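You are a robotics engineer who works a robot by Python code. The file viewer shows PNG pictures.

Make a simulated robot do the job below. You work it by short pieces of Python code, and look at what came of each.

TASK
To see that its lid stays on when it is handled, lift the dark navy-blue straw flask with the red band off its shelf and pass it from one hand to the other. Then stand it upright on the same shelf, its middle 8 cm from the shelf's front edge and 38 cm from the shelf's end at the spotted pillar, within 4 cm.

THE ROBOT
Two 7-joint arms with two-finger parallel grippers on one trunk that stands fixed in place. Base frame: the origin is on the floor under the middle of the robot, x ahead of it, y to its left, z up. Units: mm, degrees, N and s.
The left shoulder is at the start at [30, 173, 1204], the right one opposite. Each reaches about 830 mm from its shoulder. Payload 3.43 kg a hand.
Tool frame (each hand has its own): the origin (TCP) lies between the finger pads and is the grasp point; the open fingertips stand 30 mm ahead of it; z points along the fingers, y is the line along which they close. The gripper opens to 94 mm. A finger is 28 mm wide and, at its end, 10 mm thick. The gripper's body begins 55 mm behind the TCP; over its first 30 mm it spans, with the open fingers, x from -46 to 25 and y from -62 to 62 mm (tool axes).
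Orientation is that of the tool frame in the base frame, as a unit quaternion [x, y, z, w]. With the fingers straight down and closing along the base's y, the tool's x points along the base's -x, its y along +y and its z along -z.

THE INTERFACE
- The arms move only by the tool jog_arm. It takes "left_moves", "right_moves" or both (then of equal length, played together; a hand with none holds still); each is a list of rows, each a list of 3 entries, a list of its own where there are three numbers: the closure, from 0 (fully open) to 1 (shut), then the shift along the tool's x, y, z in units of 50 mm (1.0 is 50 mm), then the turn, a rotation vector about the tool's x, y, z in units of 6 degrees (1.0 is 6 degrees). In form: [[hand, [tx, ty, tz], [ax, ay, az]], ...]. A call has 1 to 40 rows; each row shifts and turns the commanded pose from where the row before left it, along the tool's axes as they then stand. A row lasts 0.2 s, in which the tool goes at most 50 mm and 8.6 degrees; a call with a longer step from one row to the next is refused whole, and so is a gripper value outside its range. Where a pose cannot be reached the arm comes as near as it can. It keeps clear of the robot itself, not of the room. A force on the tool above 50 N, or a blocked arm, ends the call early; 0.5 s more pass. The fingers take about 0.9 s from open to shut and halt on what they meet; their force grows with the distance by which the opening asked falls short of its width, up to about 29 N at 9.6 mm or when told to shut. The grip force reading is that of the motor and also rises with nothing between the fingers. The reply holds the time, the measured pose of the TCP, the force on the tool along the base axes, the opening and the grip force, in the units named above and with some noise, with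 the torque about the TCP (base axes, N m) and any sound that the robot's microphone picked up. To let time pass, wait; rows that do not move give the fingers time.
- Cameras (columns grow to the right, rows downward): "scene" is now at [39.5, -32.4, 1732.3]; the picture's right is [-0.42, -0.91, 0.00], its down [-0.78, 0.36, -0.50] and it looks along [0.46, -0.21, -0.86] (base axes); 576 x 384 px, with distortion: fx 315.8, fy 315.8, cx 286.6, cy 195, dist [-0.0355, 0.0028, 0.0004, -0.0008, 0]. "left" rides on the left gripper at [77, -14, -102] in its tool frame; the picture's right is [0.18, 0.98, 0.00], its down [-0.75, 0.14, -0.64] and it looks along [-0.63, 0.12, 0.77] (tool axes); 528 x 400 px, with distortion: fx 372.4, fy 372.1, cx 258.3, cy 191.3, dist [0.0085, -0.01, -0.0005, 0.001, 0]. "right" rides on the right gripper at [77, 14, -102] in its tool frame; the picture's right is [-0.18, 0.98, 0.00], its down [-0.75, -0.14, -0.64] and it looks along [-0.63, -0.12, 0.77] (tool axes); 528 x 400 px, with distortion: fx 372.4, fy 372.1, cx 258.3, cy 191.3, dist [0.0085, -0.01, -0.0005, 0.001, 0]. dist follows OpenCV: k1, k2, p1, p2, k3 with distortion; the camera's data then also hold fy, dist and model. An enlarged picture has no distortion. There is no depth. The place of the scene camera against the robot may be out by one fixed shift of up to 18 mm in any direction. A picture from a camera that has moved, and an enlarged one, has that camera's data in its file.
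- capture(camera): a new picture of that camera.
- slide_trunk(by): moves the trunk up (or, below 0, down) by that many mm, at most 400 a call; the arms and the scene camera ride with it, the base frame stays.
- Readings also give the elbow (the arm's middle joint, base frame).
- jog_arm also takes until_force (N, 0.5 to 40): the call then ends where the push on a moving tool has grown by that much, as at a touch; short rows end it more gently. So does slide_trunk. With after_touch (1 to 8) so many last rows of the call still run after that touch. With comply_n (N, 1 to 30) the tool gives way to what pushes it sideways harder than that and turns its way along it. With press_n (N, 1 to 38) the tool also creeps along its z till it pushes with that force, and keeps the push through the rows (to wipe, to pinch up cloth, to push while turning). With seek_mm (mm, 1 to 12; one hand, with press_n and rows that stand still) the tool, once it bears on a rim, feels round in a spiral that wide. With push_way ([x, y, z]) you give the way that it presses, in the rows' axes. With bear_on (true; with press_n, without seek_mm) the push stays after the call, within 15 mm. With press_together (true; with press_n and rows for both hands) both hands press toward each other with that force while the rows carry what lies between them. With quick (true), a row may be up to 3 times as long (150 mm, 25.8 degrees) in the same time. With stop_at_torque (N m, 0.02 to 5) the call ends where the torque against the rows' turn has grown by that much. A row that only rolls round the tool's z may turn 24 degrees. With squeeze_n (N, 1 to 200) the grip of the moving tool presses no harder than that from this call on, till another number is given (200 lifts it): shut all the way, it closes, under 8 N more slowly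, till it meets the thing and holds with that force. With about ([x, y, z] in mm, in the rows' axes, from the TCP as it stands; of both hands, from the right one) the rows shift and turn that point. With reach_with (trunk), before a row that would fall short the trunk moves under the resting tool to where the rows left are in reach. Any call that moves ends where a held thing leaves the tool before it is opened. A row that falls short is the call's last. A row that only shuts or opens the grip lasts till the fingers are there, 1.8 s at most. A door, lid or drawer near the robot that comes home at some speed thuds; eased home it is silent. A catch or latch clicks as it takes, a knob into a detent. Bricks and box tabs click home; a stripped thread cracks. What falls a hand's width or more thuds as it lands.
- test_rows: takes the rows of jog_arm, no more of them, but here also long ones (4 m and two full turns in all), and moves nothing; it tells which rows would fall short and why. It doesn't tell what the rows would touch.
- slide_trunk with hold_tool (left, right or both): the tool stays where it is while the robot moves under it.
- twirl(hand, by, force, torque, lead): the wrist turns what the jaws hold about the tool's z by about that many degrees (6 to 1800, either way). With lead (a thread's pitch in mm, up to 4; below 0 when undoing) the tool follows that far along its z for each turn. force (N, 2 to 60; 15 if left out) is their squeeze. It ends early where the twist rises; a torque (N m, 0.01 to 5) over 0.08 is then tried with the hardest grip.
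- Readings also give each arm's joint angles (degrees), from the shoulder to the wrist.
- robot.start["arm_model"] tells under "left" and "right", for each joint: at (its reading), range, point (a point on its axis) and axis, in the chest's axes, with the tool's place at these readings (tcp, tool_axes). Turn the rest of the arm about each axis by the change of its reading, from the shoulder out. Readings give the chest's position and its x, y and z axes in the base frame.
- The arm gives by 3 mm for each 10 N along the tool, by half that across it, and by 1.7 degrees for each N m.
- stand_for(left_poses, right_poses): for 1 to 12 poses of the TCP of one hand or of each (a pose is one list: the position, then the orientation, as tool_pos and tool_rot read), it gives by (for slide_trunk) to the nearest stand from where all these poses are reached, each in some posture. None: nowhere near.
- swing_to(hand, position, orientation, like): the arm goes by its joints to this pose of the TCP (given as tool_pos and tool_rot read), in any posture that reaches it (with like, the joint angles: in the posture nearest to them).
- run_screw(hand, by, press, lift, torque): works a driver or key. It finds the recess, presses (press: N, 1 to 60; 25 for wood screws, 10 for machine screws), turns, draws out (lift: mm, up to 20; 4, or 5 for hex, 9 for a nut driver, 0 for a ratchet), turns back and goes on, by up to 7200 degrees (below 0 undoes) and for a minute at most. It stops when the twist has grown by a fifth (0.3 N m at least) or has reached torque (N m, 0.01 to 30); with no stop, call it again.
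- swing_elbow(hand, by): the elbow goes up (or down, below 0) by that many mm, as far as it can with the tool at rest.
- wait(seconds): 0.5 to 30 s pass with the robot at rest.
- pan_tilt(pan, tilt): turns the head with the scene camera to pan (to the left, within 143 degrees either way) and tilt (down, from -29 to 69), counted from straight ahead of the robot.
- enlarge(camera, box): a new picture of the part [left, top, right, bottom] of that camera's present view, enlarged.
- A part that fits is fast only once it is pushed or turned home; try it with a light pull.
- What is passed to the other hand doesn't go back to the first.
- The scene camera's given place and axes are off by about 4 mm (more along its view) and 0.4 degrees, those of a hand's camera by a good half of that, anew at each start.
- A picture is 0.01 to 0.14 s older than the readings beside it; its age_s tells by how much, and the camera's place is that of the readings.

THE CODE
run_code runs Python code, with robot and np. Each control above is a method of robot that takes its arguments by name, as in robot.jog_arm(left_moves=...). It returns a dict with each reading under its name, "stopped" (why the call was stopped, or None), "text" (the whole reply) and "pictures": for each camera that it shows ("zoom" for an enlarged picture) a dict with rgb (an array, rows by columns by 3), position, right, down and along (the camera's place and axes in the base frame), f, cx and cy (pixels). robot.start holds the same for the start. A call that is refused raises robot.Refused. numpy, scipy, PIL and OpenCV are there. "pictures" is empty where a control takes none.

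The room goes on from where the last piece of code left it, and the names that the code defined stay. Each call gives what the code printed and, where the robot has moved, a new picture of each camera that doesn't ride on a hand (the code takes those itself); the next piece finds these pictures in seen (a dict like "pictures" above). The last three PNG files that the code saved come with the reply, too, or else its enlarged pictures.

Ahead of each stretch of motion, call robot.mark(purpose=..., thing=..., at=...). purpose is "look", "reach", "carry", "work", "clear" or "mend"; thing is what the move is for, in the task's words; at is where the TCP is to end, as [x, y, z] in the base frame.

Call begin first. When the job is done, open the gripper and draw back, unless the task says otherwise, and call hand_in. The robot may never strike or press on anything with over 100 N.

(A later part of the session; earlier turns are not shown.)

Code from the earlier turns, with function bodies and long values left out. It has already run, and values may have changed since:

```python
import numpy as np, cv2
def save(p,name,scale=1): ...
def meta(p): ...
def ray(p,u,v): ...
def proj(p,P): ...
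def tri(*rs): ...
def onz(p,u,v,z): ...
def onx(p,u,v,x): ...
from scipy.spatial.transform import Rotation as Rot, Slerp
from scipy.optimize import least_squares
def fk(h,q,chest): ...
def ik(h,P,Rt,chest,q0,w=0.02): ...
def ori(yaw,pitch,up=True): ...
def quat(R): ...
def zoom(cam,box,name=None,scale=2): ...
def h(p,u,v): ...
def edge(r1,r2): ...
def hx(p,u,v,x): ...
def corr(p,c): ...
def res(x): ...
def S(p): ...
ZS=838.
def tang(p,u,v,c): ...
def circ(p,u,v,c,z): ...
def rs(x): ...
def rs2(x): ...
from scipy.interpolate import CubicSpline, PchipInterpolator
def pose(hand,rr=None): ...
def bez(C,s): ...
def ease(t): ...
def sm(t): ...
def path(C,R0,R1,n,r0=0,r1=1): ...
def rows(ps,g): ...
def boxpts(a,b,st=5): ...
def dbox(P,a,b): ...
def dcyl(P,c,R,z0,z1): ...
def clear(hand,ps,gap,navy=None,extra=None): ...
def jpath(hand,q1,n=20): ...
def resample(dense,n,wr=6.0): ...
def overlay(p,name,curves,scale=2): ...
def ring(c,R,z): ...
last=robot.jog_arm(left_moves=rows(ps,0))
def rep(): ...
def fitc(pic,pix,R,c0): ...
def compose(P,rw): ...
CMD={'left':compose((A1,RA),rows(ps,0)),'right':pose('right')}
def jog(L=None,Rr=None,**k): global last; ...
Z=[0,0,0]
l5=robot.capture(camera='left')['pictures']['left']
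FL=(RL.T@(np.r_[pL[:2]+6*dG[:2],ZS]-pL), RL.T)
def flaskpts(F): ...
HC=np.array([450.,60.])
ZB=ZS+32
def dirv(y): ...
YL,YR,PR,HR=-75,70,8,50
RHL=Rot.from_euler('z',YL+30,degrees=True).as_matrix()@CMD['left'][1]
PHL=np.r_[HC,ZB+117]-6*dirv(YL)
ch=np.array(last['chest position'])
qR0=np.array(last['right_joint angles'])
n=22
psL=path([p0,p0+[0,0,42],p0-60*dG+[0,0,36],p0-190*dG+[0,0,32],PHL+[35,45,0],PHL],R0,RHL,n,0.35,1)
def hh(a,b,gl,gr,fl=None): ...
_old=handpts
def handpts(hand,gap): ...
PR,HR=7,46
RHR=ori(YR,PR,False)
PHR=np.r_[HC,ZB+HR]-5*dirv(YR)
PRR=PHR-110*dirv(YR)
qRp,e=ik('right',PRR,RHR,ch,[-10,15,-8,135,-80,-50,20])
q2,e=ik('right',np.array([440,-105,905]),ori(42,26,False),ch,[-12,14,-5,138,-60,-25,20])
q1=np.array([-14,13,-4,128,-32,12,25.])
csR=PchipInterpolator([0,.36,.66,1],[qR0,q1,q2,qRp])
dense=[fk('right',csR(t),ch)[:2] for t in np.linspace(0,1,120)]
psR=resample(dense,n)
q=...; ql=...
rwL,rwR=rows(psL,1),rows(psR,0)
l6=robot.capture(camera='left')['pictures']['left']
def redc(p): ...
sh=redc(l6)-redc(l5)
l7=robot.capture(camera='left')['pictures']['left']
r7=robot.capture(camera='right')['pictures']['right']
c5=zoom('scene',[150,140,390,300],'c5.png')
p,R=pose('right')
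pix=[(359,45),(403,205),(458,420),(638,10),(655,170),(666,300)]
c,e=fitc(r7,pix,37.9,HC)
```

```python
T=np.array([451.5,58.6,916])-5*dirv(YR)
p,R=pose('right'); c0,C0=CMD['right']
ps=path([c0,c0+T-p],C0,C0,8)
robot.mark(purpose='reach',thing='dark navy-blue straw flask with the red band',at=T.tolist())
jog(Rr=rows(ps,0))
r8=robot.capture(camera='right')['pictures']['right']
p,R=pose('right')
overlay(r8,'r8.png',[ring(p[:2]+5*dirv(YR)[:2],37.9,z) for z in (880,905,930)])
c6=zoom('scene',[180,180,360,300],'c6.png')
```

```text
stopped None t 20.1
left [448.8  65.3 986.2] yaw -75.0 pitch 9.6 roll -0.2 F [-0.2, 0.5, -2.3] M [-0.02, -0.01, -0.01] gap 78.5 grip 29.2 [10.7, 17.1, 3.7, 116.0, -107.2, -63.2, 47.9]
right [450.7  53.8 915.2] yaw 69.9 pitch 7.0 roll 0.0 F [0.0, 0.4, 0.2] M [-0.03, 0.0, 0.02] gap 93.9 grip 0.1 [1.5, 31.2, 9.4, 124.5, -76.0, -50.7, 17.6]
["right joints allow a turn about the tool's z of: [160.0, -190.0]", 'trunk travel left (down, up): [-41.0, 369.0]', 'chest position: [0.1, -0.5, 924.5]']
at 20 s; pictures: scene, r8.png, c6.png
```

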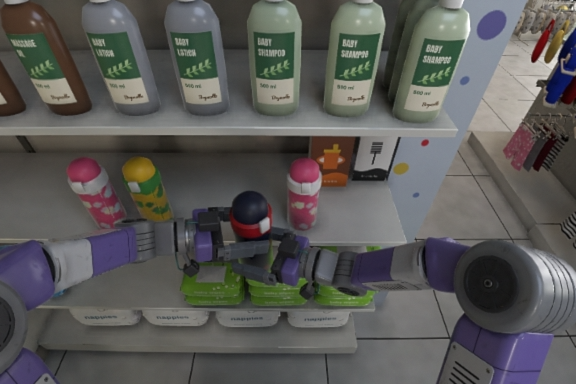

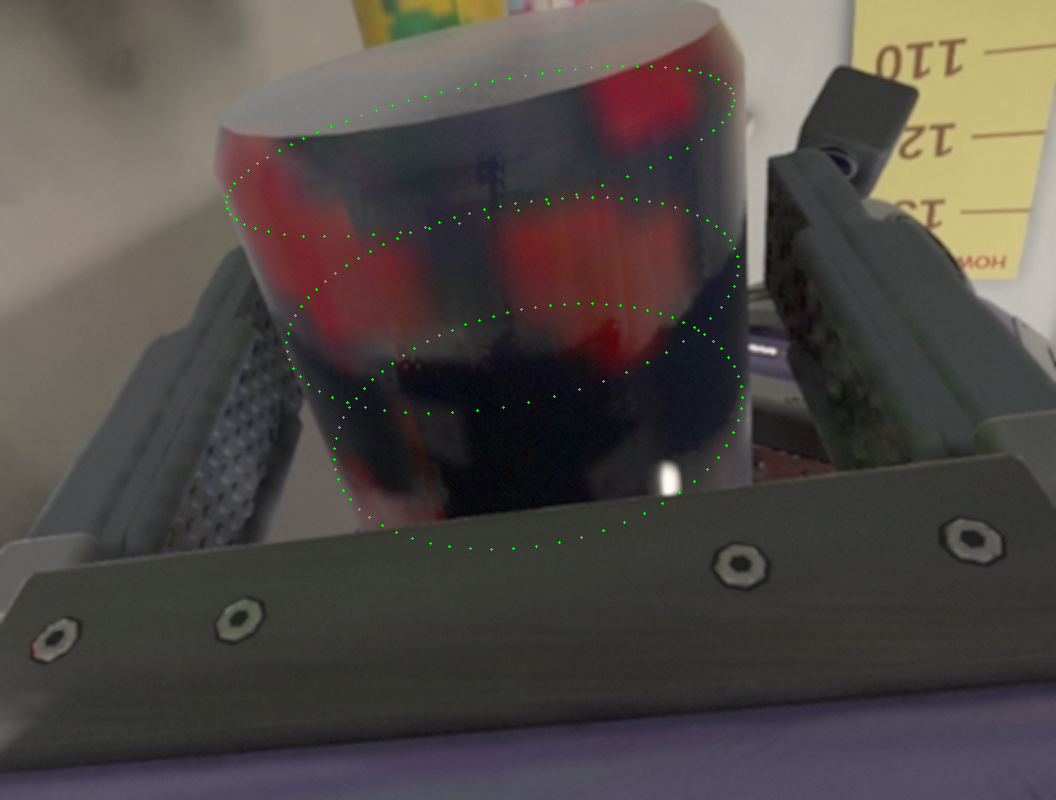

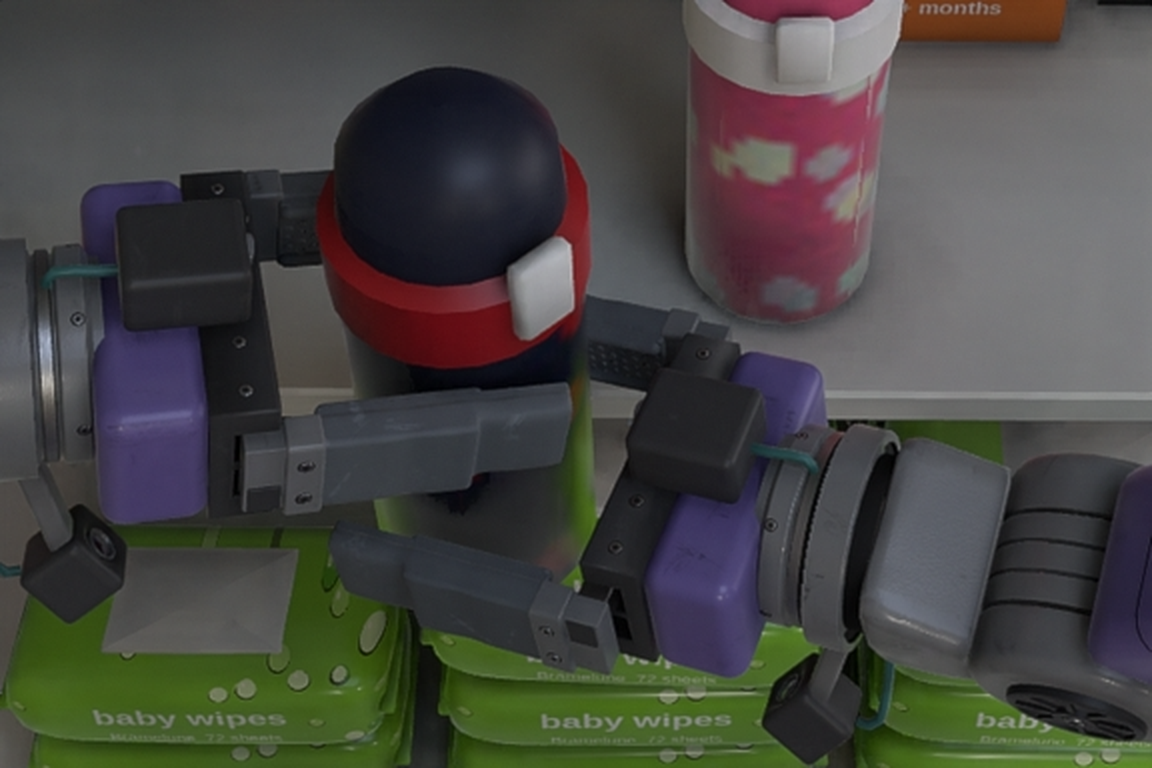

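```python
robot.mark(purpose='reach',thing='dark navy-blue straw flask with the red band',at=pose('right')[0].tolist())
jog(Rr=[[1,Z,Z]])
r9=robot.capture(camera='right')['pictures']['right']; save(r9,'r9.png',2)
```

```text
stopped None t 21.3
left [448.6  65.2 986.1] yaw -75.0 pitch 9.8 roll -0.3 F [-1.8, -0.6, -1.4] M [0.01, 0.1, 0.01] gap 78.5 grip 29.4 [10.7, 17.1, 3.7, 116.0, -107.3, -63.2, 48.0]
right [450.8  53.7 915.1] yaw 69.6 pitch 6.9 roll 0.1 F [0.6, -0.4, 1.9] M [0.0, 0.02, -0.04] gap 77.8 grip 28.7 [1.5, 31.2, 9.4, 124.6, -75.9, -50.6, 17.6]
["right joints allow a turn about the tool's z of: [160.0, -190.0]", 'trunk travel left (down, up): [-41.0, 369.0]', 'chest position: [0.1, -0.5, 924.5]']
at 21 s; pictures: scene, r9.png
```

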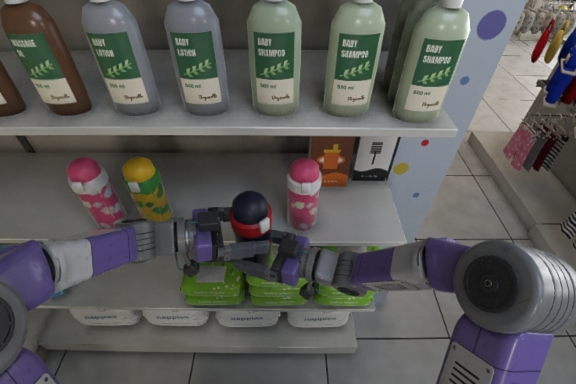

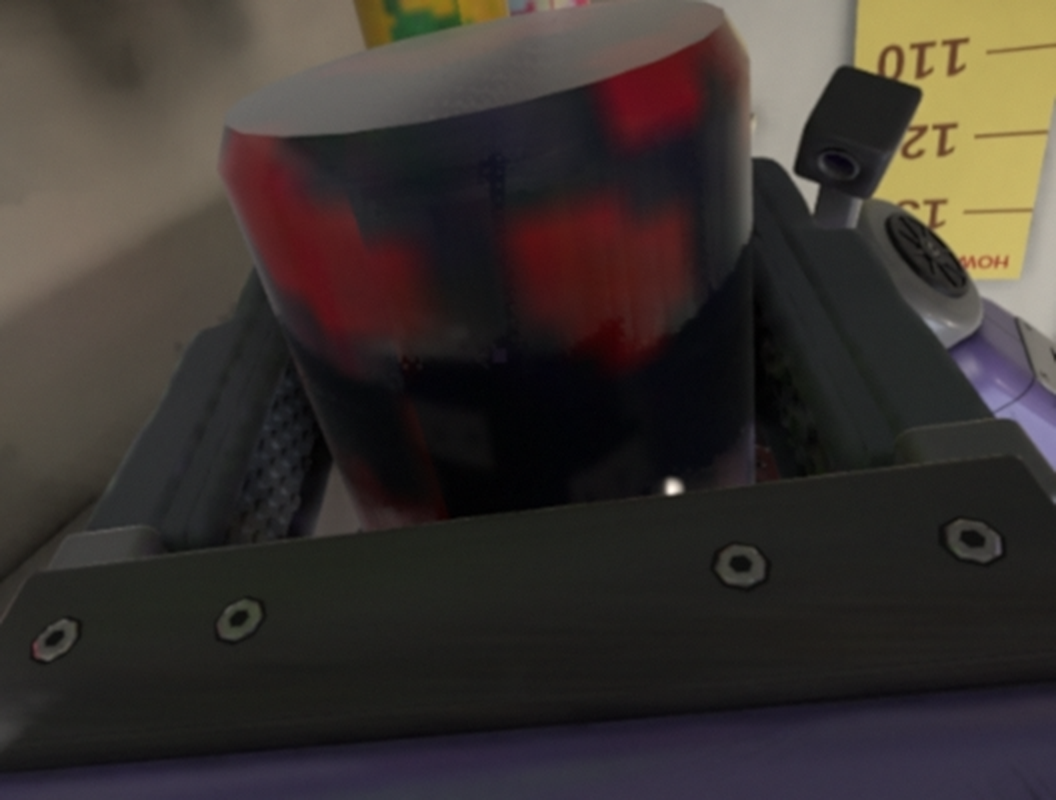

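```python
c0,C0=CMD['left']
E=c0-160*dirv(YL)+[-10,0,12]
ps=path([c0,c0-90*dirv(YL),E],C0,C0,8)
print(clear('left',ps,94))
robot.mark(purpose='clear',thing='dark navy-blue straw flask with the red band',at=E.tolist())
jog(L=[[0,Z,Z]]+rows(ps,0))
r10=robot.capture(camera='right')['pictures']['right']; save(r10,'r10.png',2)
l10=robot.capture(camera='left')['pictures']['left']; save(l10,'l10.png',2)
c7=zoom('scene',[180,180,360,300]); p,R=pose('right'); c=p[:2]+4*dirv(YR)[:2]
overlay(S(c7),'c7.png',[ring(c,37.9,ZB),ring(c,39.6,ZB+140),ring(c,39.6,ZB+166)])
```

```text
{'shelf': 132, 'upper': 127, 'pink': 91, 'yellow': 114, 'box': 240}
stopped None t 24.1
left [399.1 219.9 998.3] yaw -75.1 pitch 9.8 roll -0.4 F [0.2, 0.1, -0.2] M [-0.01, 0.0, -0.01] gap 93.7 grip 0.1 [24.8, 11.1, -6.8, 110.3, -120.9, -86.9, 50.2]
right [450.4  53.7 915.1] yaw 69.7 pitch 7.1 roll 0.1 F [0.1, -0.3, 0.0] M [-0.01, -0.01, -0.02] gap 77.8 grip 28.5 [1.5, 31.2, 9.4, 124.6, -75.8, -50.6, 17.5]
["left joints allow a turn about the tool's z of: [220.0, -120.0]", 'trunk travel left (down, up): [-41.0, 369.0]', 'chest position: [0.0, -0.5, 924.5]']
at 24 s; pictures: scene, r10.png, l10.png, c7.png
```

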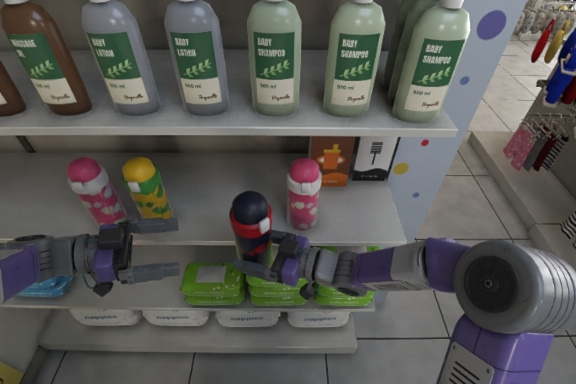

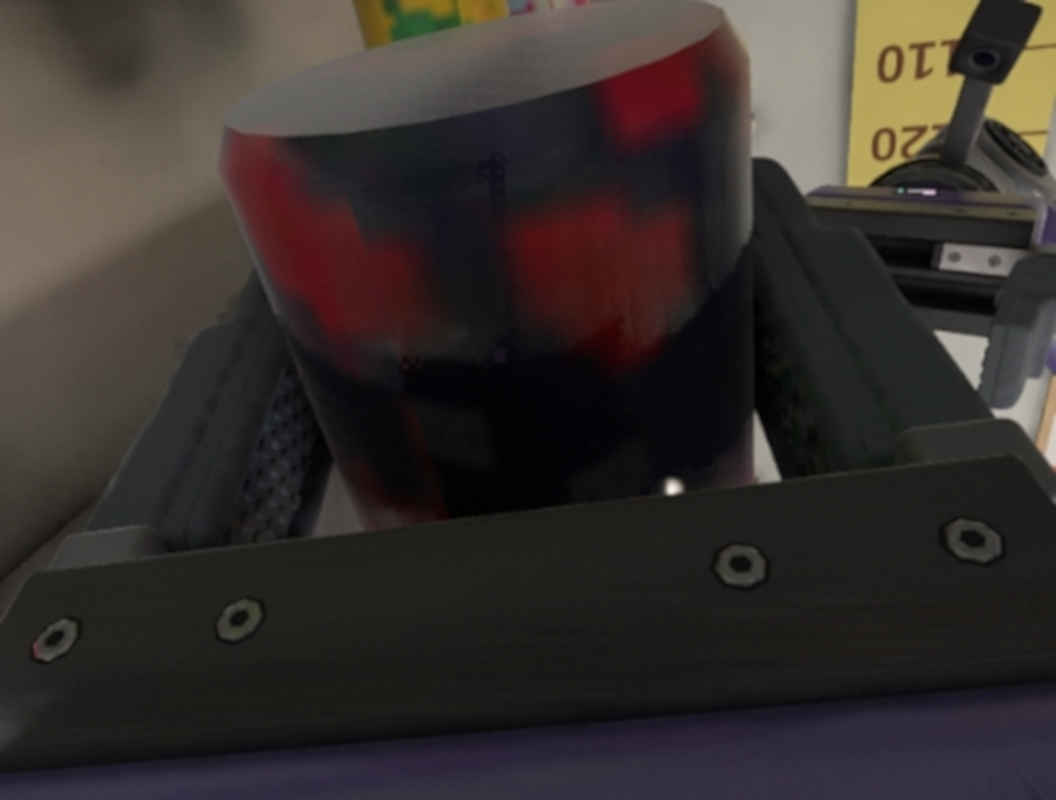

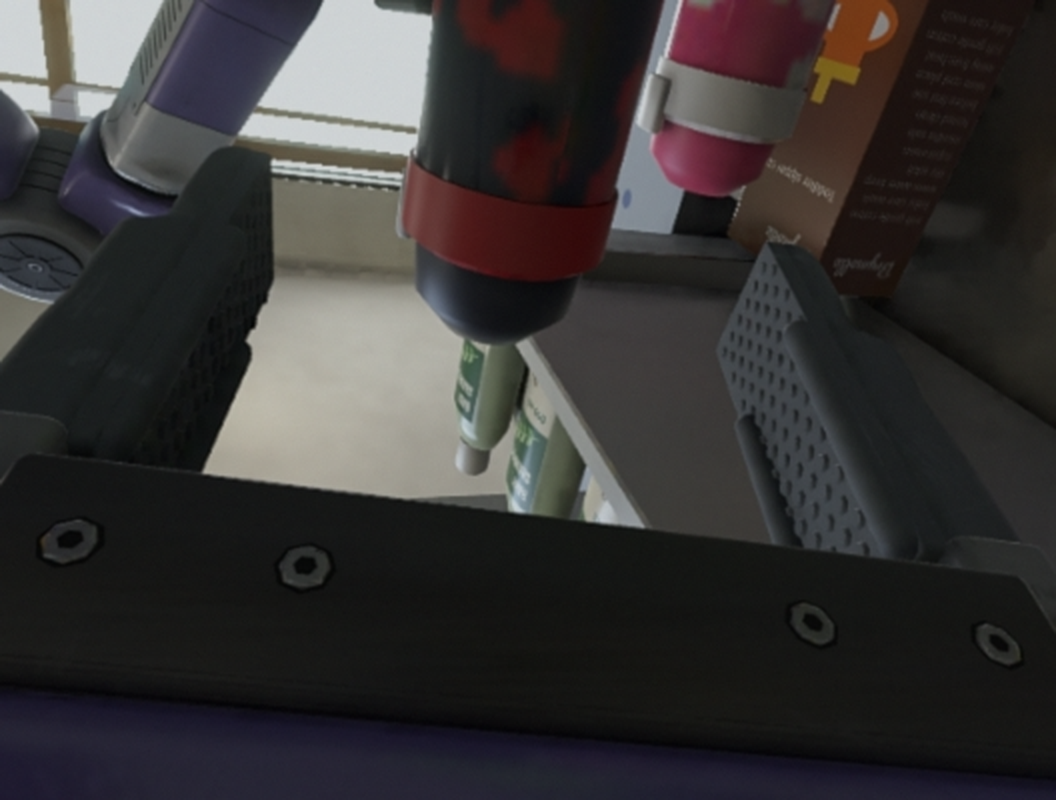

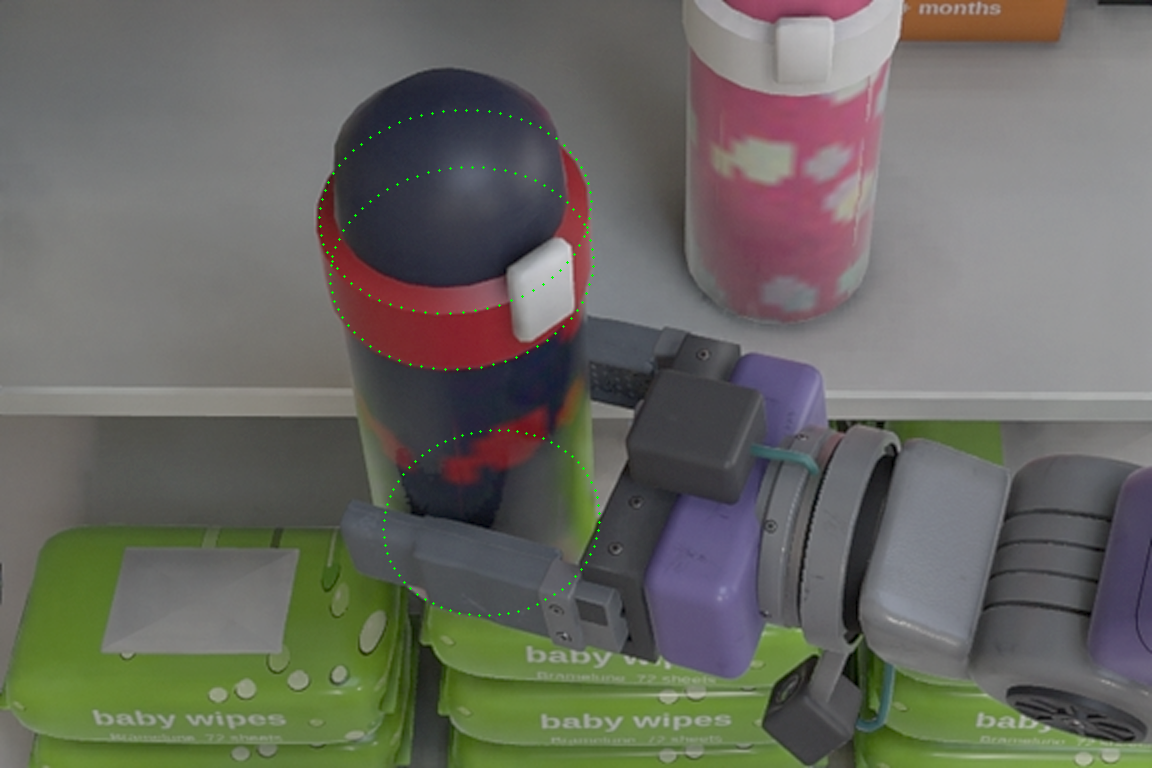

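```python
p,R=pose('right'); c0,C0=CMD['right']
FR=(R.T@(np.r_[p[:2]+4*dirv(YR)[:2],p[2]-46]-p),R.T)
YP=3
TG=np.array([611.,73.])
PPL=np.r_[TG,ZS+46]-4*dirv(YP); RPL=Rot.from_euler('z',YP-YR,degrees=True).as_matrix()@C0
ps=path([c0,c0+[30,30,0],PPL+[-60,8,32],PPL+[0,0,30],PPL+[0,0,7]],C0,RPL,16,0,0.7)
cl=clear('right',ps,79); cl2=clear('right',ps,79,extra=flaskpts(FR)); print(cl,cl2,clear('right',[(PPL,RPL)],94))
d=min(hh(pose('left'),b,94,79) for b in ps); print('hands',d)
rw=rows(ps,1); mx=max(np.linalg.norm(x[2]) for x in rw); print(mx)
t=robot.test_rows(right_moves=rw)['text']; print(t)
if mx<1.42 and min(cl.values())>15 and d>25 and t.startswith('every'):
    robot.mark(purpose='carry',thing='dark navy-blue straw flask with the red band',at=PPL.tolist())
    jog(Rr=rw)
    r11=robot.capture(camera='right')['pictures']['right']; save(r11,'r11.png',2)
    c8=zoom('scene',[195,140,420,290],'c8.png')
```

```text
{'shelf': 24, 'upper': 186, 'pink': 26, 'yellow': 154, 'box': 124} {'shelf': 7, 'upper': 71, 'pink': 26, 'yellow': 154, 'box': 124} {'shelf': 26, 'upper': 209, 'pink': 18, 'yellow': 149, 'box': 118}
hands 81.0
1.318163398171769
every row is in reach
stopped None t 27.6
left [399.5 219.6 998. ] yaw -75.0 pitch 9.7 roll -0.5 F [0.2, -0.1, 0.7] M [0.02, 0.01, 0.0] gap 93.7 grip 0.0 [24.8, 11.2, -6.8, 110.3, -120.9, -86.9, 50.2]
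right [609.   73.3 890.5] yaw 3.2 pitch 7.1 roll -0.0 F [0.9, -0.3, -0.2] M [0.01, 0.01, 0.04] gap 77.5 grip 29.0 [-28.9, 52.9, 1.9, 102.5, 33.9, -61.9, -35.1]
["right joints allow a turn about the tool's z of: [290.0, -220.0]", 'trunk travel left (down, up): [-41.0, 369.0]', 'chest position: [0.2, -0.5, 924.5]']
at 28 s; pictures: scene, r11.png, c8.png
```

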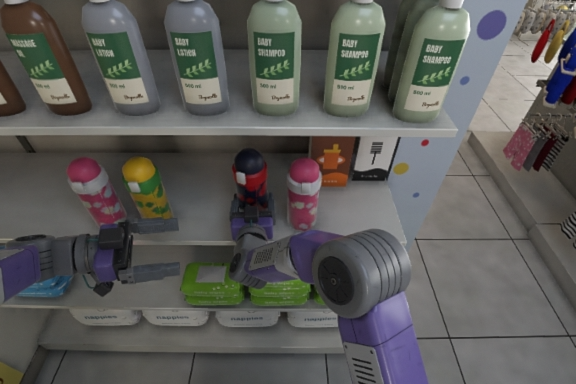

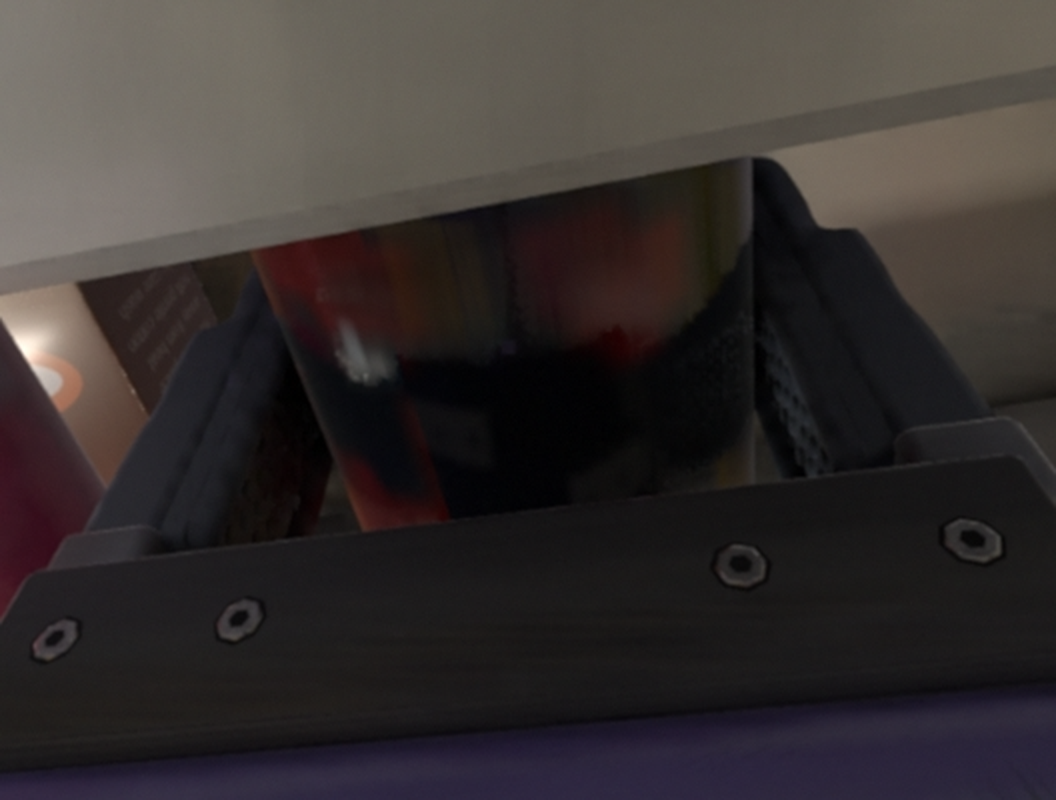

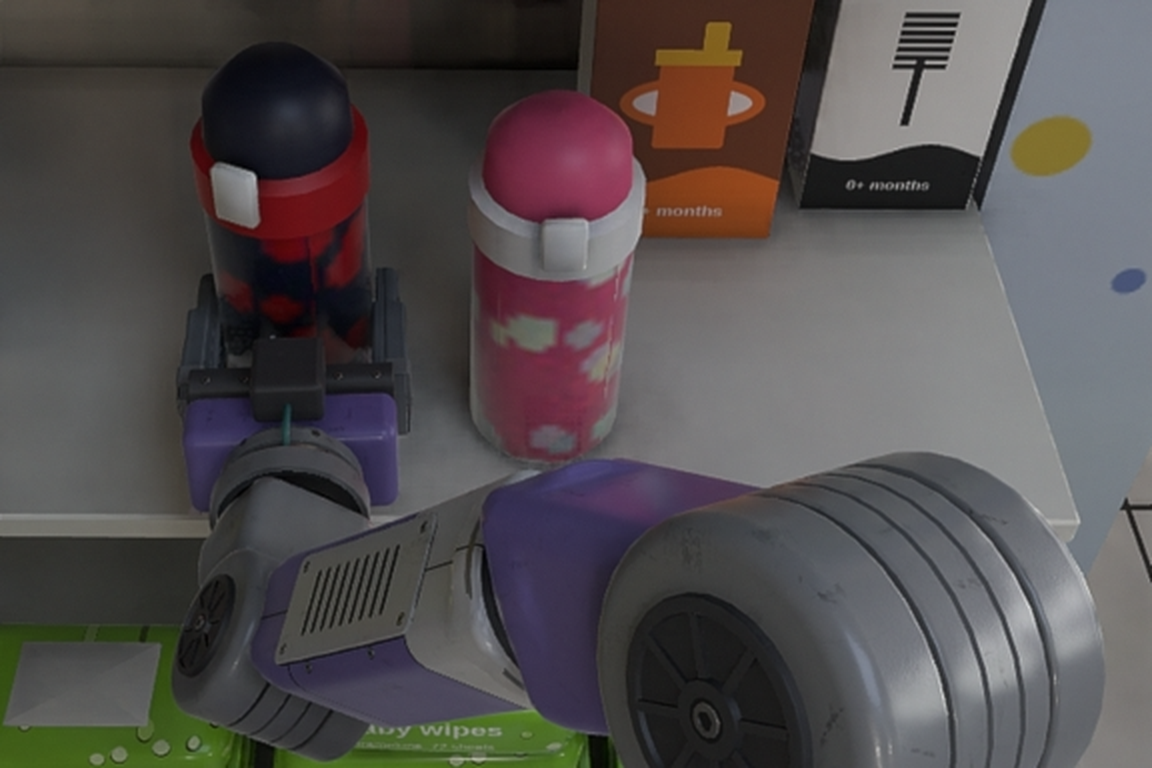

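```python
c0,C0=CMD['right']
st=(C0.T@np.array([0,0,-1.5])/50).tolist()
robot.mark(purpose='carry',thing='dark navy-blue straw flask with the red band',at=PPL.tolist())
jog(Rr=[[1,st,Z]]*8,until_force=4)
r12=robot.capture(camera='right')['pictures']['right']; save(r12,'r12.png',2)
c9=zoom('scene',[195,140,345,240],'c9.png')
```

```text
stopped stopped in row 8 (right hand): the force on the tool changed by as much as was asked; the commanded pose now lies on the row's line, as far along as the tool got t 29.6
left [399.2 219.6 998.1] yaw -75.0 pitch 9.7 roll -0.4 F [-0.4, 0.0, 0.3] M [0.02, 0.04, 0.01] gap 93.7 grip 0.1 [24.8, 11.2, -6.8, 110.3, -120.9, -86.9, 50.2]
right [608.7  74.9 884.9] yaw 3.2 pitch 7.1 roll 0.0 F [-1.7, 0.2, 0.8] M [-0.01, -0.04, -0.04] gap 77.5 grip 28.8 [-28.7, 53.7, 1.7, 102.3, 33.3, -62.4, -34.5]
["right joints allow a turn about the tool's z of: [290.0, -220.0]", 'trunk travel left (down, up): [-41.0, 369.0]', 'chest position: [-0.1, -0.5, 924.5]', "stopped in row 8 (right hand): the force on the tool changed by as much as was asked; the commanded pose now lies on the row's line, as far along as the tool got"]
at 30 s; pictures: scene, r12.png, c9.png
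```

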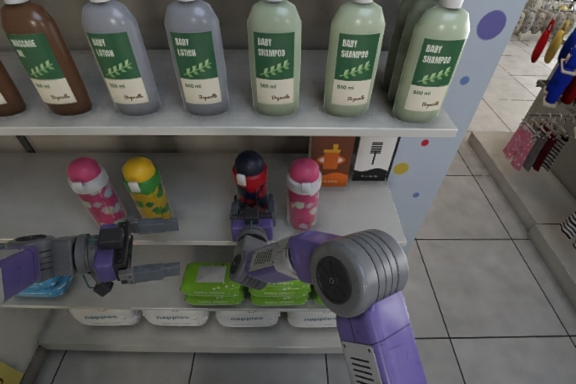

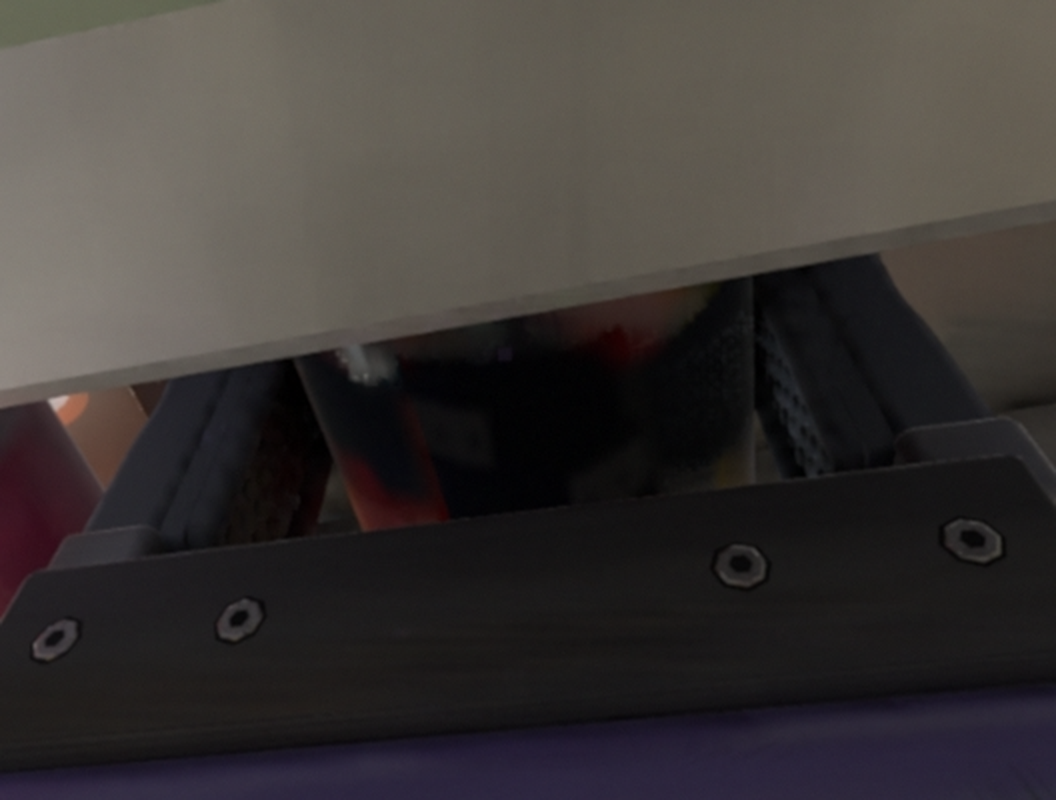

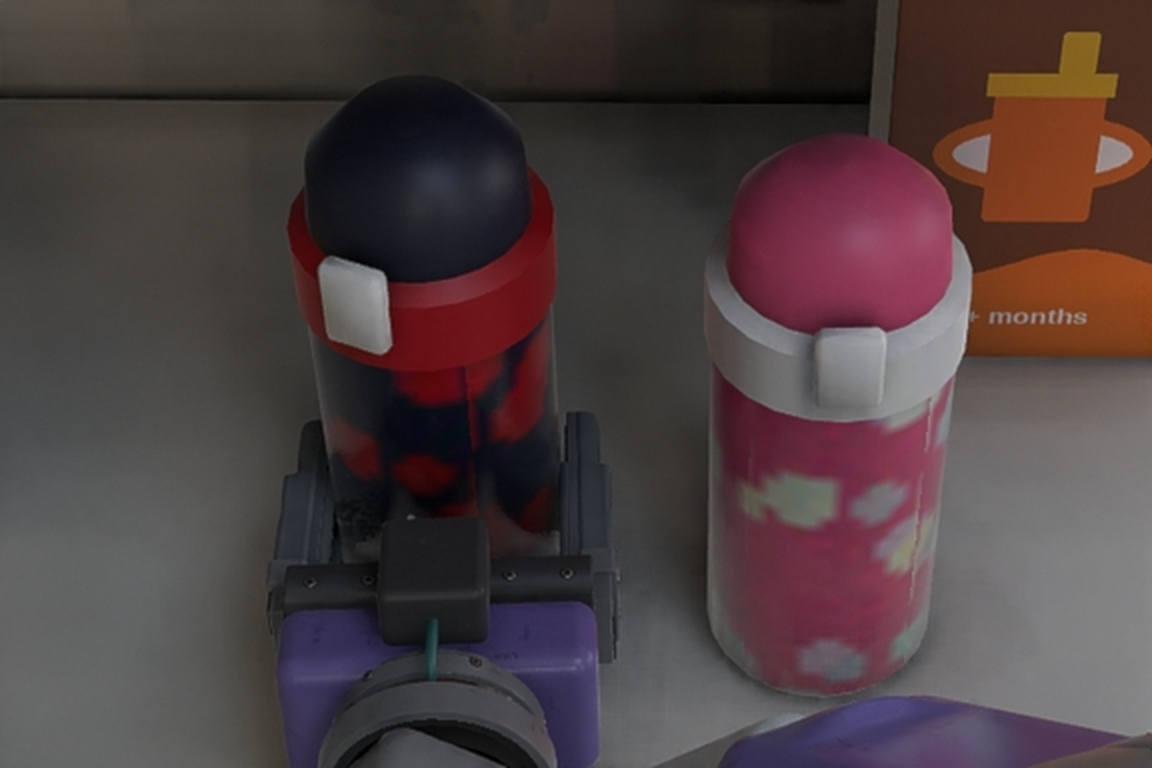

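```python
c0,C0=pose('right')
E=c0-135*dirv(YP)+[0,-20,15]
ps=path([c0,c0-70*dirv(YP)+[0,0,3],c0-110*dirv(YP)+[0,0,8],E],C0,C0,9)
cl=clear('right',ps,94,c0[:2]+4*dirv(YP)[:2]); print(cl)
rw=[[0,Z,Z]]+rows(ps,0)
t=robot.test_rows(right_moves=rw)['text']; print(t)
if t.startswith('every') and min(cl.values())>=7:
    robot.mark(purpose='clear',thing='dark navy-blue straw flask with the red band',at=E.tolist())
    jog(Rr=rw)
    r13=robot.capture(camera='right')['pictures']['right']; save(r13,'r13.png',2)
    c10=zoom('scene',[195,140,360,250],'c10.png')
    s13=robot.capture(camera='scene')['pictures']['scene']; save(s13,'s13.png',2)
```

```text
{'shelf': 24, 'upper': 207, 'pink': 20, 'yellow': 147, 'box': 118, 'navy': 9}
every row is in reach
stopped None t 32.5
left [399.4 219.7 998. ] yaw -75.0 pitch 9.7 roll -0.4 F [-0.2, -0.2, 0.1] M [0.04, -0.01, 0.02] gap 93.7 grip 0.1 [24.8, 11.2, -6.8, 110.3, -120.9, -86.9, 50.2]
right [473.6  48.6 900.5] yaw 3.2 pitch 7.1 roll 0.0 F [0.2, -0.7, 0.7] M [0.02, 0.02, -0.03] gap 93.9 grip 0.1 [-35.0, 41.2, 5.0, 131.8, 39.2, -78.8, -27.3]
["right joints allow a turn about the tool's z of: [300.0, -190.0]", 'trunk travel left (down, up): [-41.0, 369.0]', 'chest position: [0.0, -0.4, 924.5]']
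at 33 s; pictures: scene, r13.png, c10.png, s13.png
```

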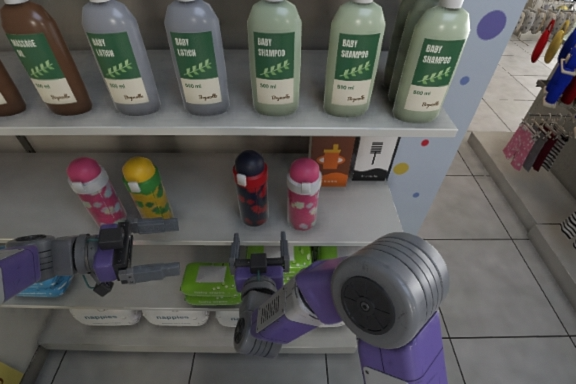

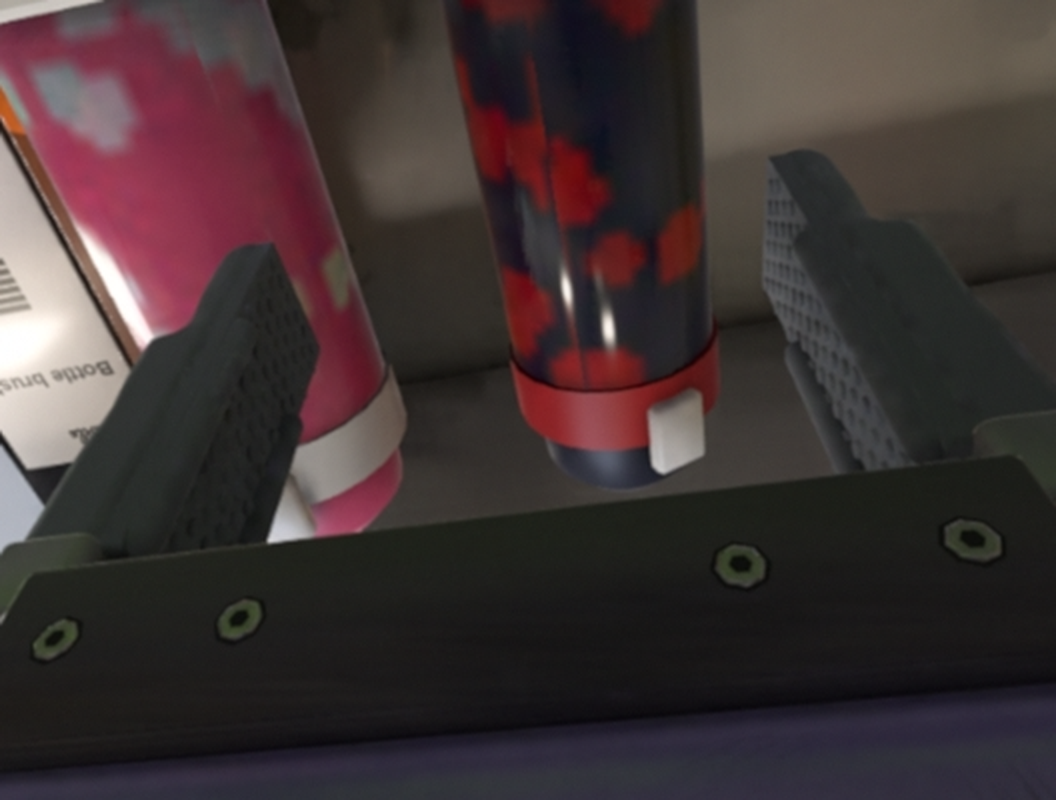

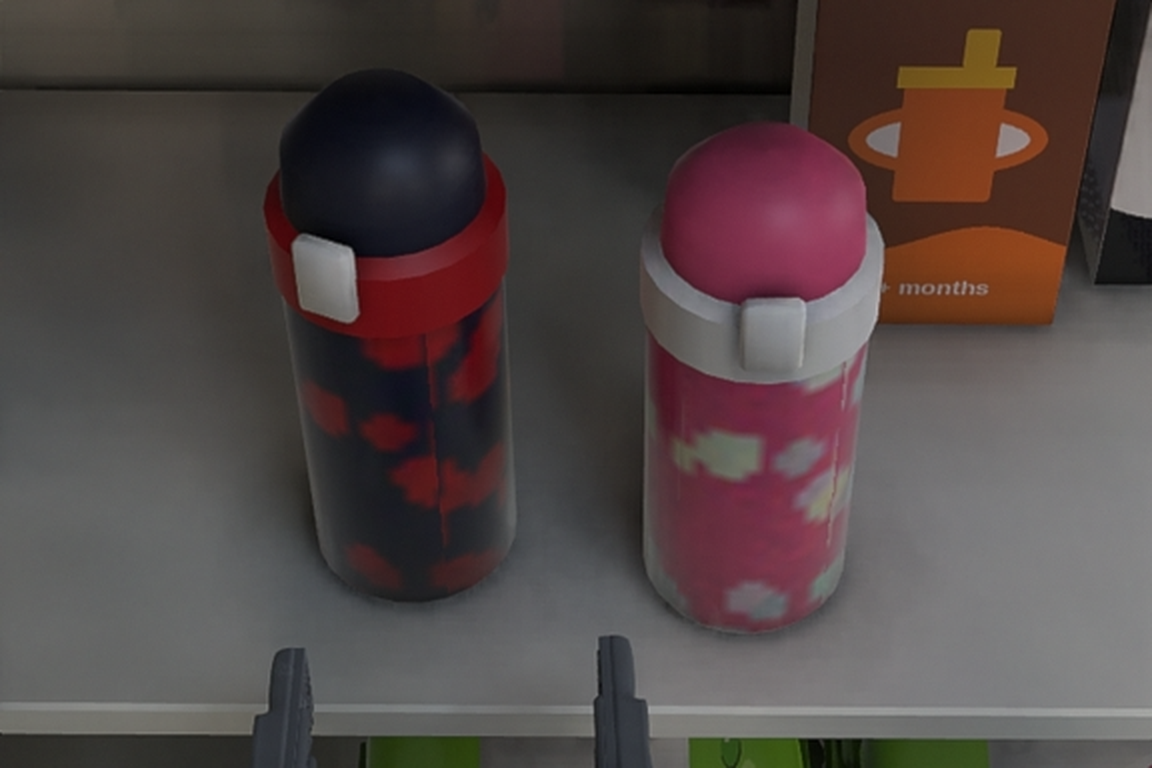

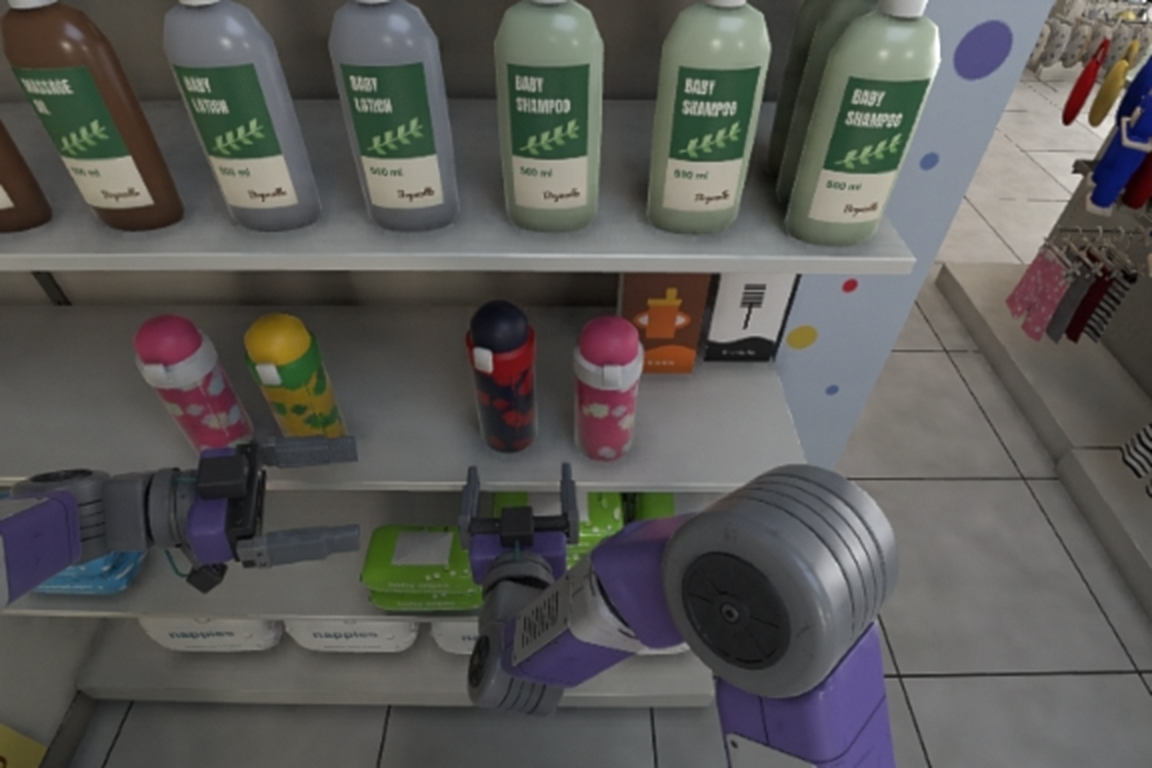

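```python
P=S(c10)
f=least_squares(lambda c:[abs(tang(P,u,v,c))-37.9 for u,v in ((285,320),(315,520),(507,300),(517,510))]+[circ(P,u,v,c,ZS+3)-37 for u,v in ((415,601),(355,587),(480,581))],[611,73])
ex=onz(P,210,354,ZS)[0]; ey=onz(S(c8),539,261,ZS)[1]
print(f.x,f.fun,'from front',f.x[0]-ex,'from pillar end',f.x[1]-ey)
print('hand cam',fitc(r13,[(447,10),(510,330),(697,10),(712,300)],37.9,[611,73])[0])
```

```text
[613.2  75.5] [ 0.1  0.4  0.5  0.1 -0.1  0.1 -0.1] from front 83.51068708425657 from pillar end 384.03668008498494
hand cam [616.5  76.1]
at 33 s; pictures: none, as the robot has not moved
```

Request:
hand_in()

```text
Handed in.
```

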